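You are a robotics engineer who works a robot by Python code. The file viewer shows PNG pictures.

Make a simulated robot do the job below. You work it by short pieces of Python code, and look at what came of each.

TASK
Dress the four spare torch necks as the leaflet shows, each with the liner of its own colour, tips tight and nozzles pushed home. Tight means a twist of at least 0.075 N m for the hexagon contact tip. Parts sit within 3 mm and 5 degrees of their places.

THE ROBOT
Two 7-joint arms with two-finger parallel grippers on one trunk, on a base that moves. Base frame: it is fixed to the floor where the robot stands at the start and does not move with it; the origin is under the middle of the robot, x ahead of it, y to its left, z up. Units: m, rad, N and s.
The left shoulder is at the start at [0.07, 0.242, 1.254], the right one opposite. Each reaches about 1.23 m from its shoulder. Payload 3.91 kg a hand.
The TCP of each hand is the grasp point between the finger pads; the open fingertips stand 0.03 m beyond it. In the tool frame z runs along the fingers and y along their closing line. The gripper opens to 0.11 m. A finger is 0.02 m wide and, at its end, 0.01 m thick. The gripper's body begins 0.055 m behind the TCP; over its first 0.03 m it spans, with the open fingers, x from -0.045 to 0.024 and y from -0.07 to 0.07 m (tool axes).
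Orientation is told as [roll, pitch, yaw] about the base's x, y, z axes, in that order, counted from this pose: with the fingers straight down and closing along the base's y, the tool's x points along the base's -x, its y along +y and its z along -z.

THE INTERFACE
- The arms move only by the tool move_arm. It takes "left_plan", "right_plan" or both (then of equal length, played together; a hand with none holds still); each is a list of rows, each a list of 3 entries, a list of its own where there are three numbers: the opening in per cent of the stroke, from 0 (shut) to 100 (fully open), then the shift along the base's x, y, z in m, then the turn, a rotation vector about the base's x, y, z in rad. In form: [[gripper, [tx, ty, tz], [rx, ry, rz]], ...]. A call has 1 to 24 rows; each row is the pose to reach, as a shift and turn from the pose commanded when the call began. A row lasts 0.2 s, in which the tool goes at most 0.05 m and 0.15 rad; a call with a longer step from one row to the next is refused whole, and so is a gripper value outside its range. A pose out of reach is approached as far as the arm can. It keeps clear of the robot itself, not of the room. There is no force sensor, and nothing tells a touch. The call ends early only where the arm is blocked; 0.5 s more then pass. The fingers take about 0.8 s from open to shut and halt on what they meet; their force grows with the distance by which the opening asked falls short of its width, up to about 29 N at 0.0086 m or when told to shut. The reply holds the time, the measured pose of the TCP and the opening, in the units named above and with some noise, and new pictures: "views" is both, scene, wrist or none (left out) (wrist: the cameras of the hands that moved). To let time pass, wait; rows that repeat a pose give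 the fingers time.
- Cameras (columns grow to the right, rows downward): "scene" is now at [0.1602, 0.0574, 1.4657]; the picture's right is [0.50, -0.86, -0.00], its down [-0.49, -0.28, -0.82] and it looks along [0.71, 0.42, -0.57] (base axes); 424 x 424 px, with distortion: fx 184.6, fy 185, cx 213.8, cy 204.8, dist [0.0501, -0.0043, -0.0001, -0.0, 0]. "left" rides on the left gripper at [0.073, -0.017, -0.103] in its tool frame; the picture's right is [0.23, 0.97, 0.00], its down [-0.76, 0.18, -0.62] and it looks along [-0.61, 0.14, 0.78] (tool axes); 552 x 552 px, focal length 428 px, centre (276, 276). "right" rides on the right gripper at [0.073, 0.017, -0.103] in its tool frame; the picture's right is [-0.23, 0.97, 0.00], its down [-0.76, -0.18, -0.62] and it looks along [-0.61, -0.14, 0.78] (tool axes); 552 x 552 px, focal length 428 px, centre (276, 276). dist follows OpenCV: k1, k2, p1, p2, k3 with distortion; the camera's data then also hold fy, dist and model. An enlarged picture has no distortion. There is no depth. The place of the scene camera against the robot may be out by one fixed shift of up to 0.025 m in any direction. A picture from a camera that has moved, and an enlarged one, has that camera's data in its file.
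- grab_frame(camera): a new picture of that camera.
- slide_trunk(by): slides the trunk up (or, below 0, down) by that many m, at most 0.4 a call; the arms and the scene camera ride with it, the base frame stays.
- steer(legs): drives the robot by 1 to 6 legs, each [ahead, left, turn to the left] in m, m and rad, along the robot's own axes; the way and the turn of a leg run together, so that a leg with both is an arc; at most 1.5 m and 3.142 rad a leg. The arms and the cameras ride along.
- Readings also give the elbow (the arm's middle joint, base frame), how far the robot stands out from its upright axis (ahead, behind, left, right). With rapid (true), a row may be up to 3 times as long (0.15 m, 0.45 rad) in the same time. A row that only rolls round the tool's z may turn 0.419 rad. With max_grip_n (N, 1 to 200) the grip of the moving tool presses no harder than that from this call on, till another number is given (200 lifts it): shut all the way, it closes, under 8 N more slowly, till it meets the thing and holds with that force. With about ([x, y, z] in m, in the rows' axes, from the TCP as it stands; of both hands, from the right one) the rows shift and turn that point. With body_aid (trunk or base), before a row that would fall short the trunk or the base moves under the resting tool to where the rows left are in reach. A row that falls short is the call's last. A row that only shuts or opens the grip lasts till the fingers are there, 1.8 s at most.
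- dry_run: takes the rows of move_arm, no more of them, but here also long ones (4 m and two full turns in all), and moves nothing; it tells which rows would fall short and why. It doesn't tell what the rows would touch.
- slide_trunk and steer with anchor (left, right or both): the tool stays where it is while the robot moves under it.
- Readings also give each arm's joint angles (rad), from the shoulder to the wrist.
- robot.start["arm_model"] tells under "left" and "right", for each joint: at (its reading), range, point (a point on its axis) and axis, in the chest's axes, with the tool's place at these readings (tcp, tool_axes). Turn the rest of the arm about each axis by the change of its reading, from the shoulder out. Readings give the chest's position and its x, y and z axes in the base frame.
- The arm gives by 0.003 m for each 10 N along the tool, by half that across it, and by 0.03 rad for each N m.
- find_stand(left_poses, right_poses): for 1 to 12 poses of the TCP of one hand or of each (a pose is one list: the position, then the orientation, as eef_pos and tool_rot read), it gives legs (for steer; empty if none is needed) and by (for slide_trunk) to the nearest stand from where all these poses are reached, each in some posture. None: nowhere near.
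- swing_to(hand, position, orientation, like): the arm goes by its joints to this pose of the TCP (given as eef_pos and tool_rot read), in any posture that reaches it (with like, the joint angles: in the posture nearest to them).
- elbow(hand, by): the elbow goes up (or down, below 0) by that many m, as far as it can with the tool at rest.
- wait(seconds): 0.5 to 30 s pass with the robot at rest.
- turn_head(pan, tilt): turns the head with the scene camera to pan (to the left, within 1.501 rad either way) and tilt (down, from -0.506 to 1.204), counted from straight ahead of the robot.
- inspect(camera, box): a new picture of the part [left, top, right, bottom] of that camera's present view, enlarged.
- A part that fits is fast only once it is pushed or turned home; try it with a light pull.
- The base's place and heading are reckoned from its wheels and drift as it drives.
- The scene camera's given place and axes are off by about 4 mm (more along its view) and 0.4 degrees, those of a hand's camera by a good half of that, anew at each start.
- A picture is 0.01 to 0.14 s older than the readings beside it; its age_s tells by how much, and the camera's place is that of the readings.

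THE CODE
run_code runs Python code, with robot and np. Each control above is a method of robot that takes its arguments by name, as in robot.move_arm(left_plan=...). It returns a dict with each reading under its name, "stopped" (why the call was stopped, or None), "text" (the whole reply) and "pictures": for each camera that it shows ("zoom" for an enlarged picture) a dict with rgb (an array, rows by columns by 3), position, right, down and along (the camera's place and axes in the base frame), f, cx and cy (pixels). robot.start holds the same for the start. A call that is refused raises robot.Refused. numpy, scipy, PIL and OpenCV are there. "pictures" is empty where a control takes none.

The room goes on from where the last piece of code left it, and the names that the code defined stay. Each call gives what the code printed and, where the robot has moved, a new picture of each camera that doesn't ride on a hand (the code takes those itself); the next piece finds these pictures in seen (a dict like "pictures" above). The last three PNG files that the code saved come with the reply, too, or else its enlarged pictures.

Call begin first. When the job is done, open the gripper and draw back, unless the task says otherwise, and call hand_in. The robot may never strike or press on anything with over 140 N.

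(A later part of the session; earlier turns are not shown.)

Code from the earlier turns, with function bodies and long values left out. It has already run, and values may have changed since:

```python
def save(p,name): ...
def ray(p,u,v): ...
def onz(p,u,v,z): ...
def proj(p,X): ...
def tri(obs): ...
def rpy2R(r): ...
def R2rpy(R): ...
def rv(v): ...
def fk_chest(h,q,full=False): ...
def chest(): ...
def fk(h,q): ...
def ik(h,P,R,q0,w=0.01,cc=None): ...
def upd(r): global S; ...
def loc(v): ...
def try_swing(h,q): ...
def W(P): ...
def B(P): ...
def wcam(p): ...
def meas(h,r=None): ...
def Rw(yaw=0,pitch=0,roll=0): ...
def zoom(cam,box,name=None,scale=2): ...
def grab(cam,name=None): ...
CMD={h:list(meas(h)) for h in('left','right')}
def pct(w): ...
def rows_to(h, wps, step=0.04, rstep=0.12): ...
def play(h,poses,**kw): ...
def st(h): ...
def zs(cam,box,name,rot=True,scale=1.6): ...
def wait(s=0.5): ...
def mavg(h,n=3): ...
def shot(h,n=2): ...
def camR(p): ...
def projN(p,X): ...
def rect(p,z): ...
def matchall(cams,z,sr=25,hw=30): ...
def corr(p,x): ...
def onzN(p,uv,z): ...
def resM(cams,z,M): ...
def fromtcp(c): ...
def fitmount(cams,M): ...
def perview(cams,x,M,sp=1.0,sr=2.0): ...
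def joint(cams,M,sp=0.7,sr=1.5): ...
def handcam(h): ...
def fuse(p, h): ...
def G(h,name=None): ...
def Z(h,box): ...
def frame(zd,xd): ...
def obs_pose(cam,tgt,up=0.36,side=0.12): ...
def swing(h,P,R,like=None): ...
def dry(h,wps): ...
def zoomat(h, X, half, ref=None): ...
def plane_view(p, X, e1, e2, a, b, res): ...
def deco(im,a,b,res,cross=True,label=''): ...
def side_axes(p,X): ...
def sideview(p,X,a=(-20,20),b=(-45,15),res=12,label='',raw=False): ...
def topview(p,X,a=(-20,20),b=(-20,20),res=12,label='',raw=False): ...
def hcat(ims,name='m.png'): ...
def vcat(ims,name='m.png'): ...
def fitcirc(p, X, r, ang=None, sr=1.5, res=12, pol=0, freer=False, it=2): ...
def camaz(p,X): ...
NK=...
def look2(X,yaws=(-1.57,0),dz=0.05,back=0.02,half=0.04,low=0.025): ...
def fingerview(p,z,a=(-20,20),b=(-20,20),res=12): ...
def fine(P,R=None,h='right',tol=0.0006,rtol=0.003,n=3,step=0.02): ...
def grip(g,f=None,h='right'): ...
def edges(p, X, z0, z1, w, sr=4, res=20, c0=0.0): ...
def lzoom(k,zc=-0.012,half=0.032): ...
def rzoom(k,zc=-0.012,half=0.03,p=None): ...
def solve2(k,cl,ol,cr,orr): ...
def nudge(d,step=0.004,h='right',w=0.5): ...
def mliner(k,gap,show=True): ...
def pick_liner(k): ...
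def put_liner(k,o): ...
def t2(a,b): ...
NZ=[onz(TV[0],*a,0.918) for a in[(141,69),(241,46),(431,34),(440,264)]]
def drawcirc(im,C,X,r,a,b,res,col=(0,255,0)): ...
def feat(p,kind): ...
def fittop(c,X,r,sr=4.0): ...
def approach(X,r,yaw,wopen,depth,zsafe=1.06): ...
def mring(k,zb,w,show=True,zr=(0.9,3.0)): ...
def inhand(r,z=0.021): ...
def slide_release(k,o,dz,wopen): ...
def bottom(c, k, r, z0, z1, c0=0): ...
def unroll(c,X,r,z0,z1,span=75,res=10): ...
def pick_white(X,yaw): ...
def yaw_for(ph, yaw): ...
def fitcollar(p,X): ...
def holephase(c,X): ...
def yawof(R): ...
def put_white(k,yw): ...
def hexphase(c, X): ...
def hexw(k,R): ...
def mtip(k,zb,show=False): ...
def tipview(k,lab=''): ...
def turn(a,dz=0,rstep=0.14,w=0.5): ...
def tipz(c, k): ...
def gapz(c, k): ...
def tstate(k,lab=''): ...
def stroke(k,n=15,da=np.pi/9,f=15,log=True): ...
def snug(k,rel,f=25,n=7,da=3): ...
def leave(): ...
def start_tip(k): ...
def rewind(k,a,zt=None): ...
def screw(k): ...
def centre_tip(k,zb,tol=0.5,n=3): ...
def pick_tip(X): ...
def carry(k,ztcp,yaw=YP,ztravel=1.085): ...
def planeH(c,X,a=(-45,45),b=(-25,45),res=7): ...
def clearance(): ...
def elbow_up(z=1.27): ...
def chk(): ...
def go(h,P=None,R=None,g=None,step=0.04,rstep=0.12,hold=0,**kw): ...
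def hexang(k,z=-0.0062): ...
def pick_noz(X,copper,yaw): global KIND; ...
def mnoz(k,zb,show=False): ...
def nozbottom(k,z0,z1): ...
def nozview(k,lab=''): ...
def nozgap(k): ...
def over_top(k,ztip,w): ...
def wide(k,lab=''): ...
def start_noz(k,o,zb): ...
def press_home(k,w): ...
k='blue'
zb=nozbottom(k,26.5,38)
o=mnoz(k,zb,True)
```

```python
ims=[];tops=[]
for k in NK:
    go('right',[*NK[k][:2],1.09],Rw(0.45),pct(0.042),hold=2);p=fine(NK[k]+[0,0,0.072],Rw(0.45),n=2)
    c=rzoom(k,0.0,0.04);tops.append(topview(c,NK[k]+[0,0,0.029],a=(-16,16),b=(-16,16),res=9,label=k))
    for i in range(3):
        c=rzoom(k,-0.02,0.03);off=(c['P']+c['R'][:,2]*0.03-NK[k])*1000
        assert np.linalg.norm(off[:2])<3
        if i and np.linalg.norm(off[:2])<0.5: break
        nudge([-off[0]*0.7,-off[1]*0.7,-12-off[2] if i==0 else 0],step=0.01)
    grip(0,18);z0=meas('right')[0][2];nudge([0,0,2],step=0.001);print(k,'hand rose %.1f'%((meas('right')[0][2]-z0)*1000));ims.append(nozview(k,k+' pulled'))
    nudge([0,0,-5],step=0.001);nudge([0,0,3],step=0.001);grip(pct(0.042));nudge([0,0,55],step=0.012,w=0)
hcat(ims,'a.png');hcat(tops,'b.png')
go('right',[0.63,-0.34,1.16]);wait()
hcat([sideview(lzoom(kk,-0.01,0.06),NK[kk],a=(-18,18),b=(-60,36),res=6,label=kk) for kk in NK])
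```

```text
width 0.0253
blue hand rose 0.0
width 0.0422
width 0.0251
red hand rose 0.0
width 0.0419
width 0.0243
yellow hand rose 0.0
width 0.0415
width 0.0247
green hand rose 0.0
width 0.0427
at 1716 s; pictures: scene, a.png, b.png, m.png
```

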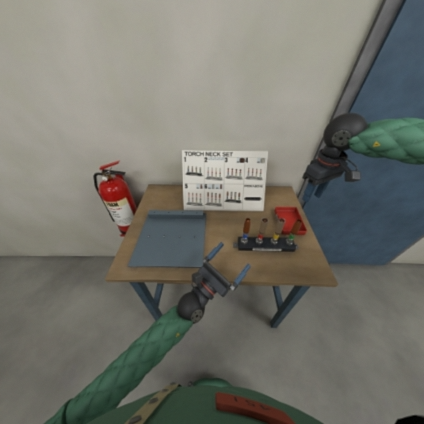

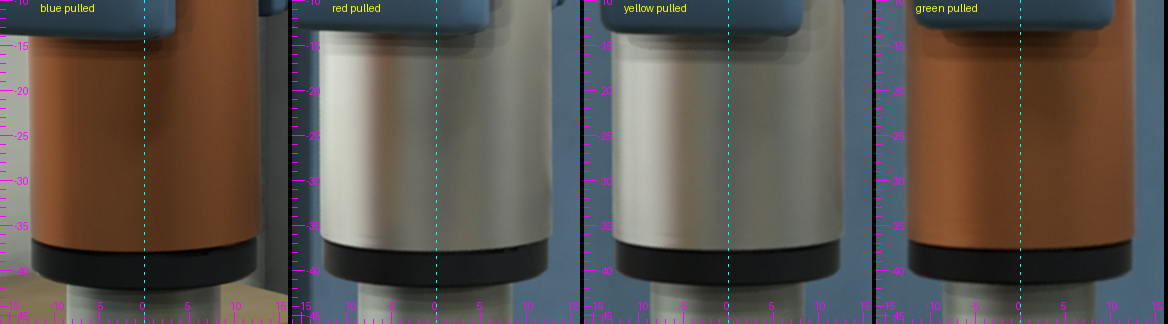

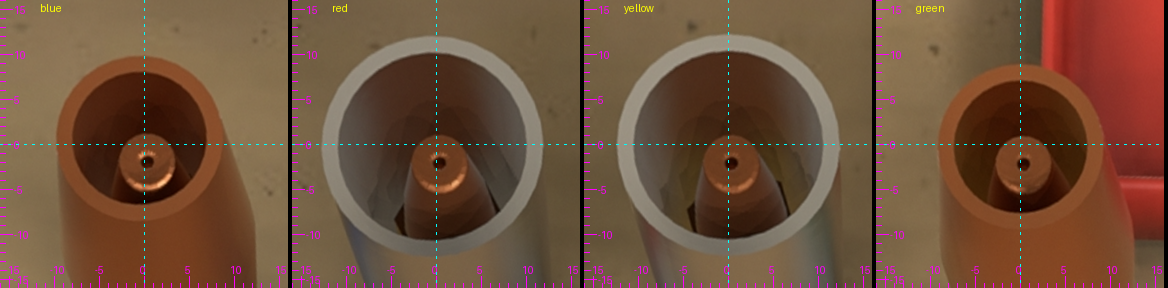

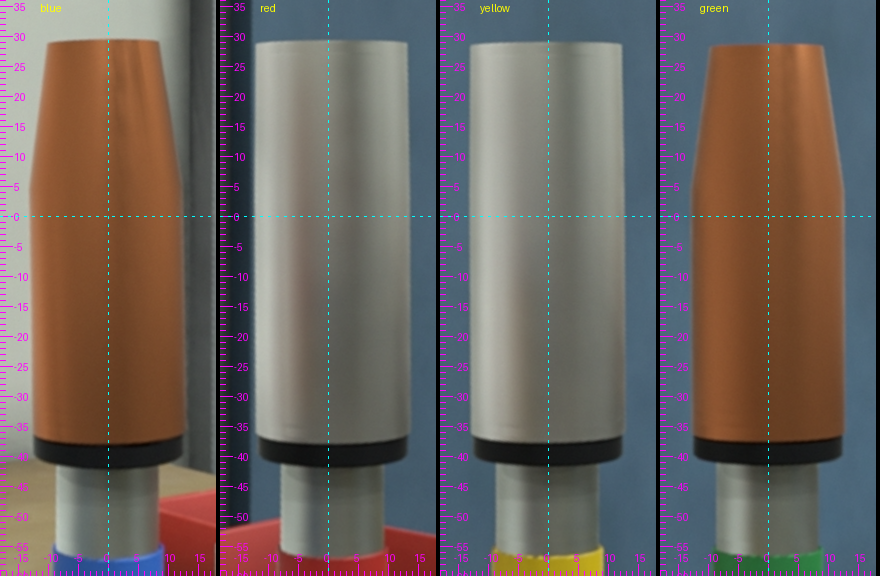

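```python
go('right',[0.60,-0.42,1.20],Rw(0),100,hold=4)
upd(robot.slide_trunk(by=0.1));r=upd(robot.steer(legs=[[-0.15,0,0]]));print(meas('left')[0],meas('right')[0],r['left_gripper_width'],r['right_gripper_width'])
p=wcam(r['pictures']['scene']);uv=proj(p,[0.70,-0.05,0.92]);zoom('scene',[uv[0]-100,uv[1]-85,uv[0]+100,uv[1]+115],'z1.png')
uv=proj(p,[0.63,-0.22,0.95]);zoom('scene',[uv[0]-38,uv[1]-38,uv[0]+38,uv[1]+38],'z2.png')
```

```text
[ 0.3418 -0.0675  1.0656] [ 0.4462 -0.4207  1.3017] 0.1101 0.1099
at 1722 s; pictures: scene, z1.png, z2.png
```

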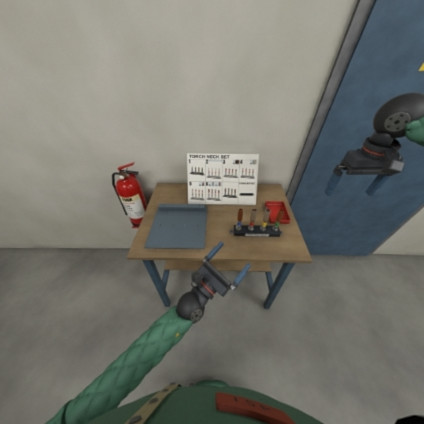

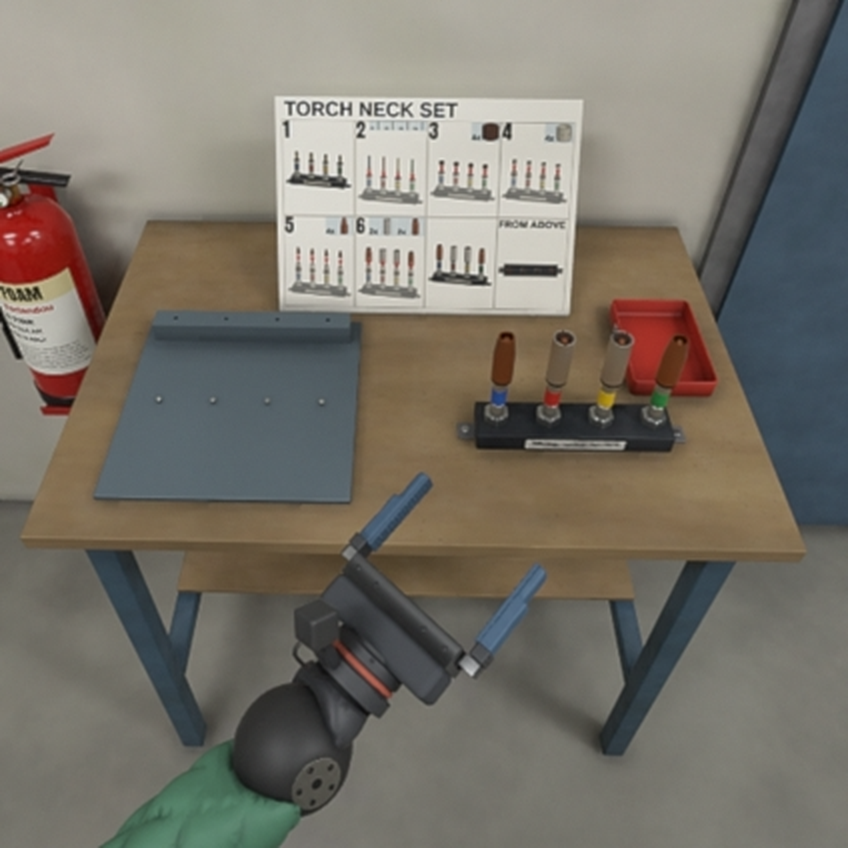

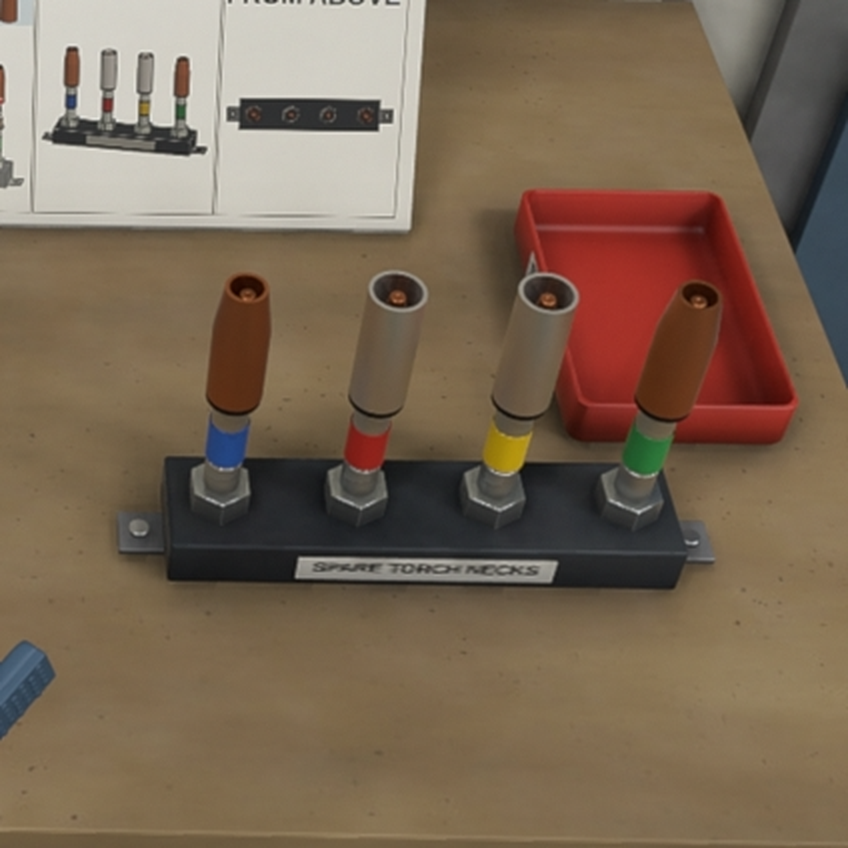

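Request:
hand_in()

```text
Handed in.
```

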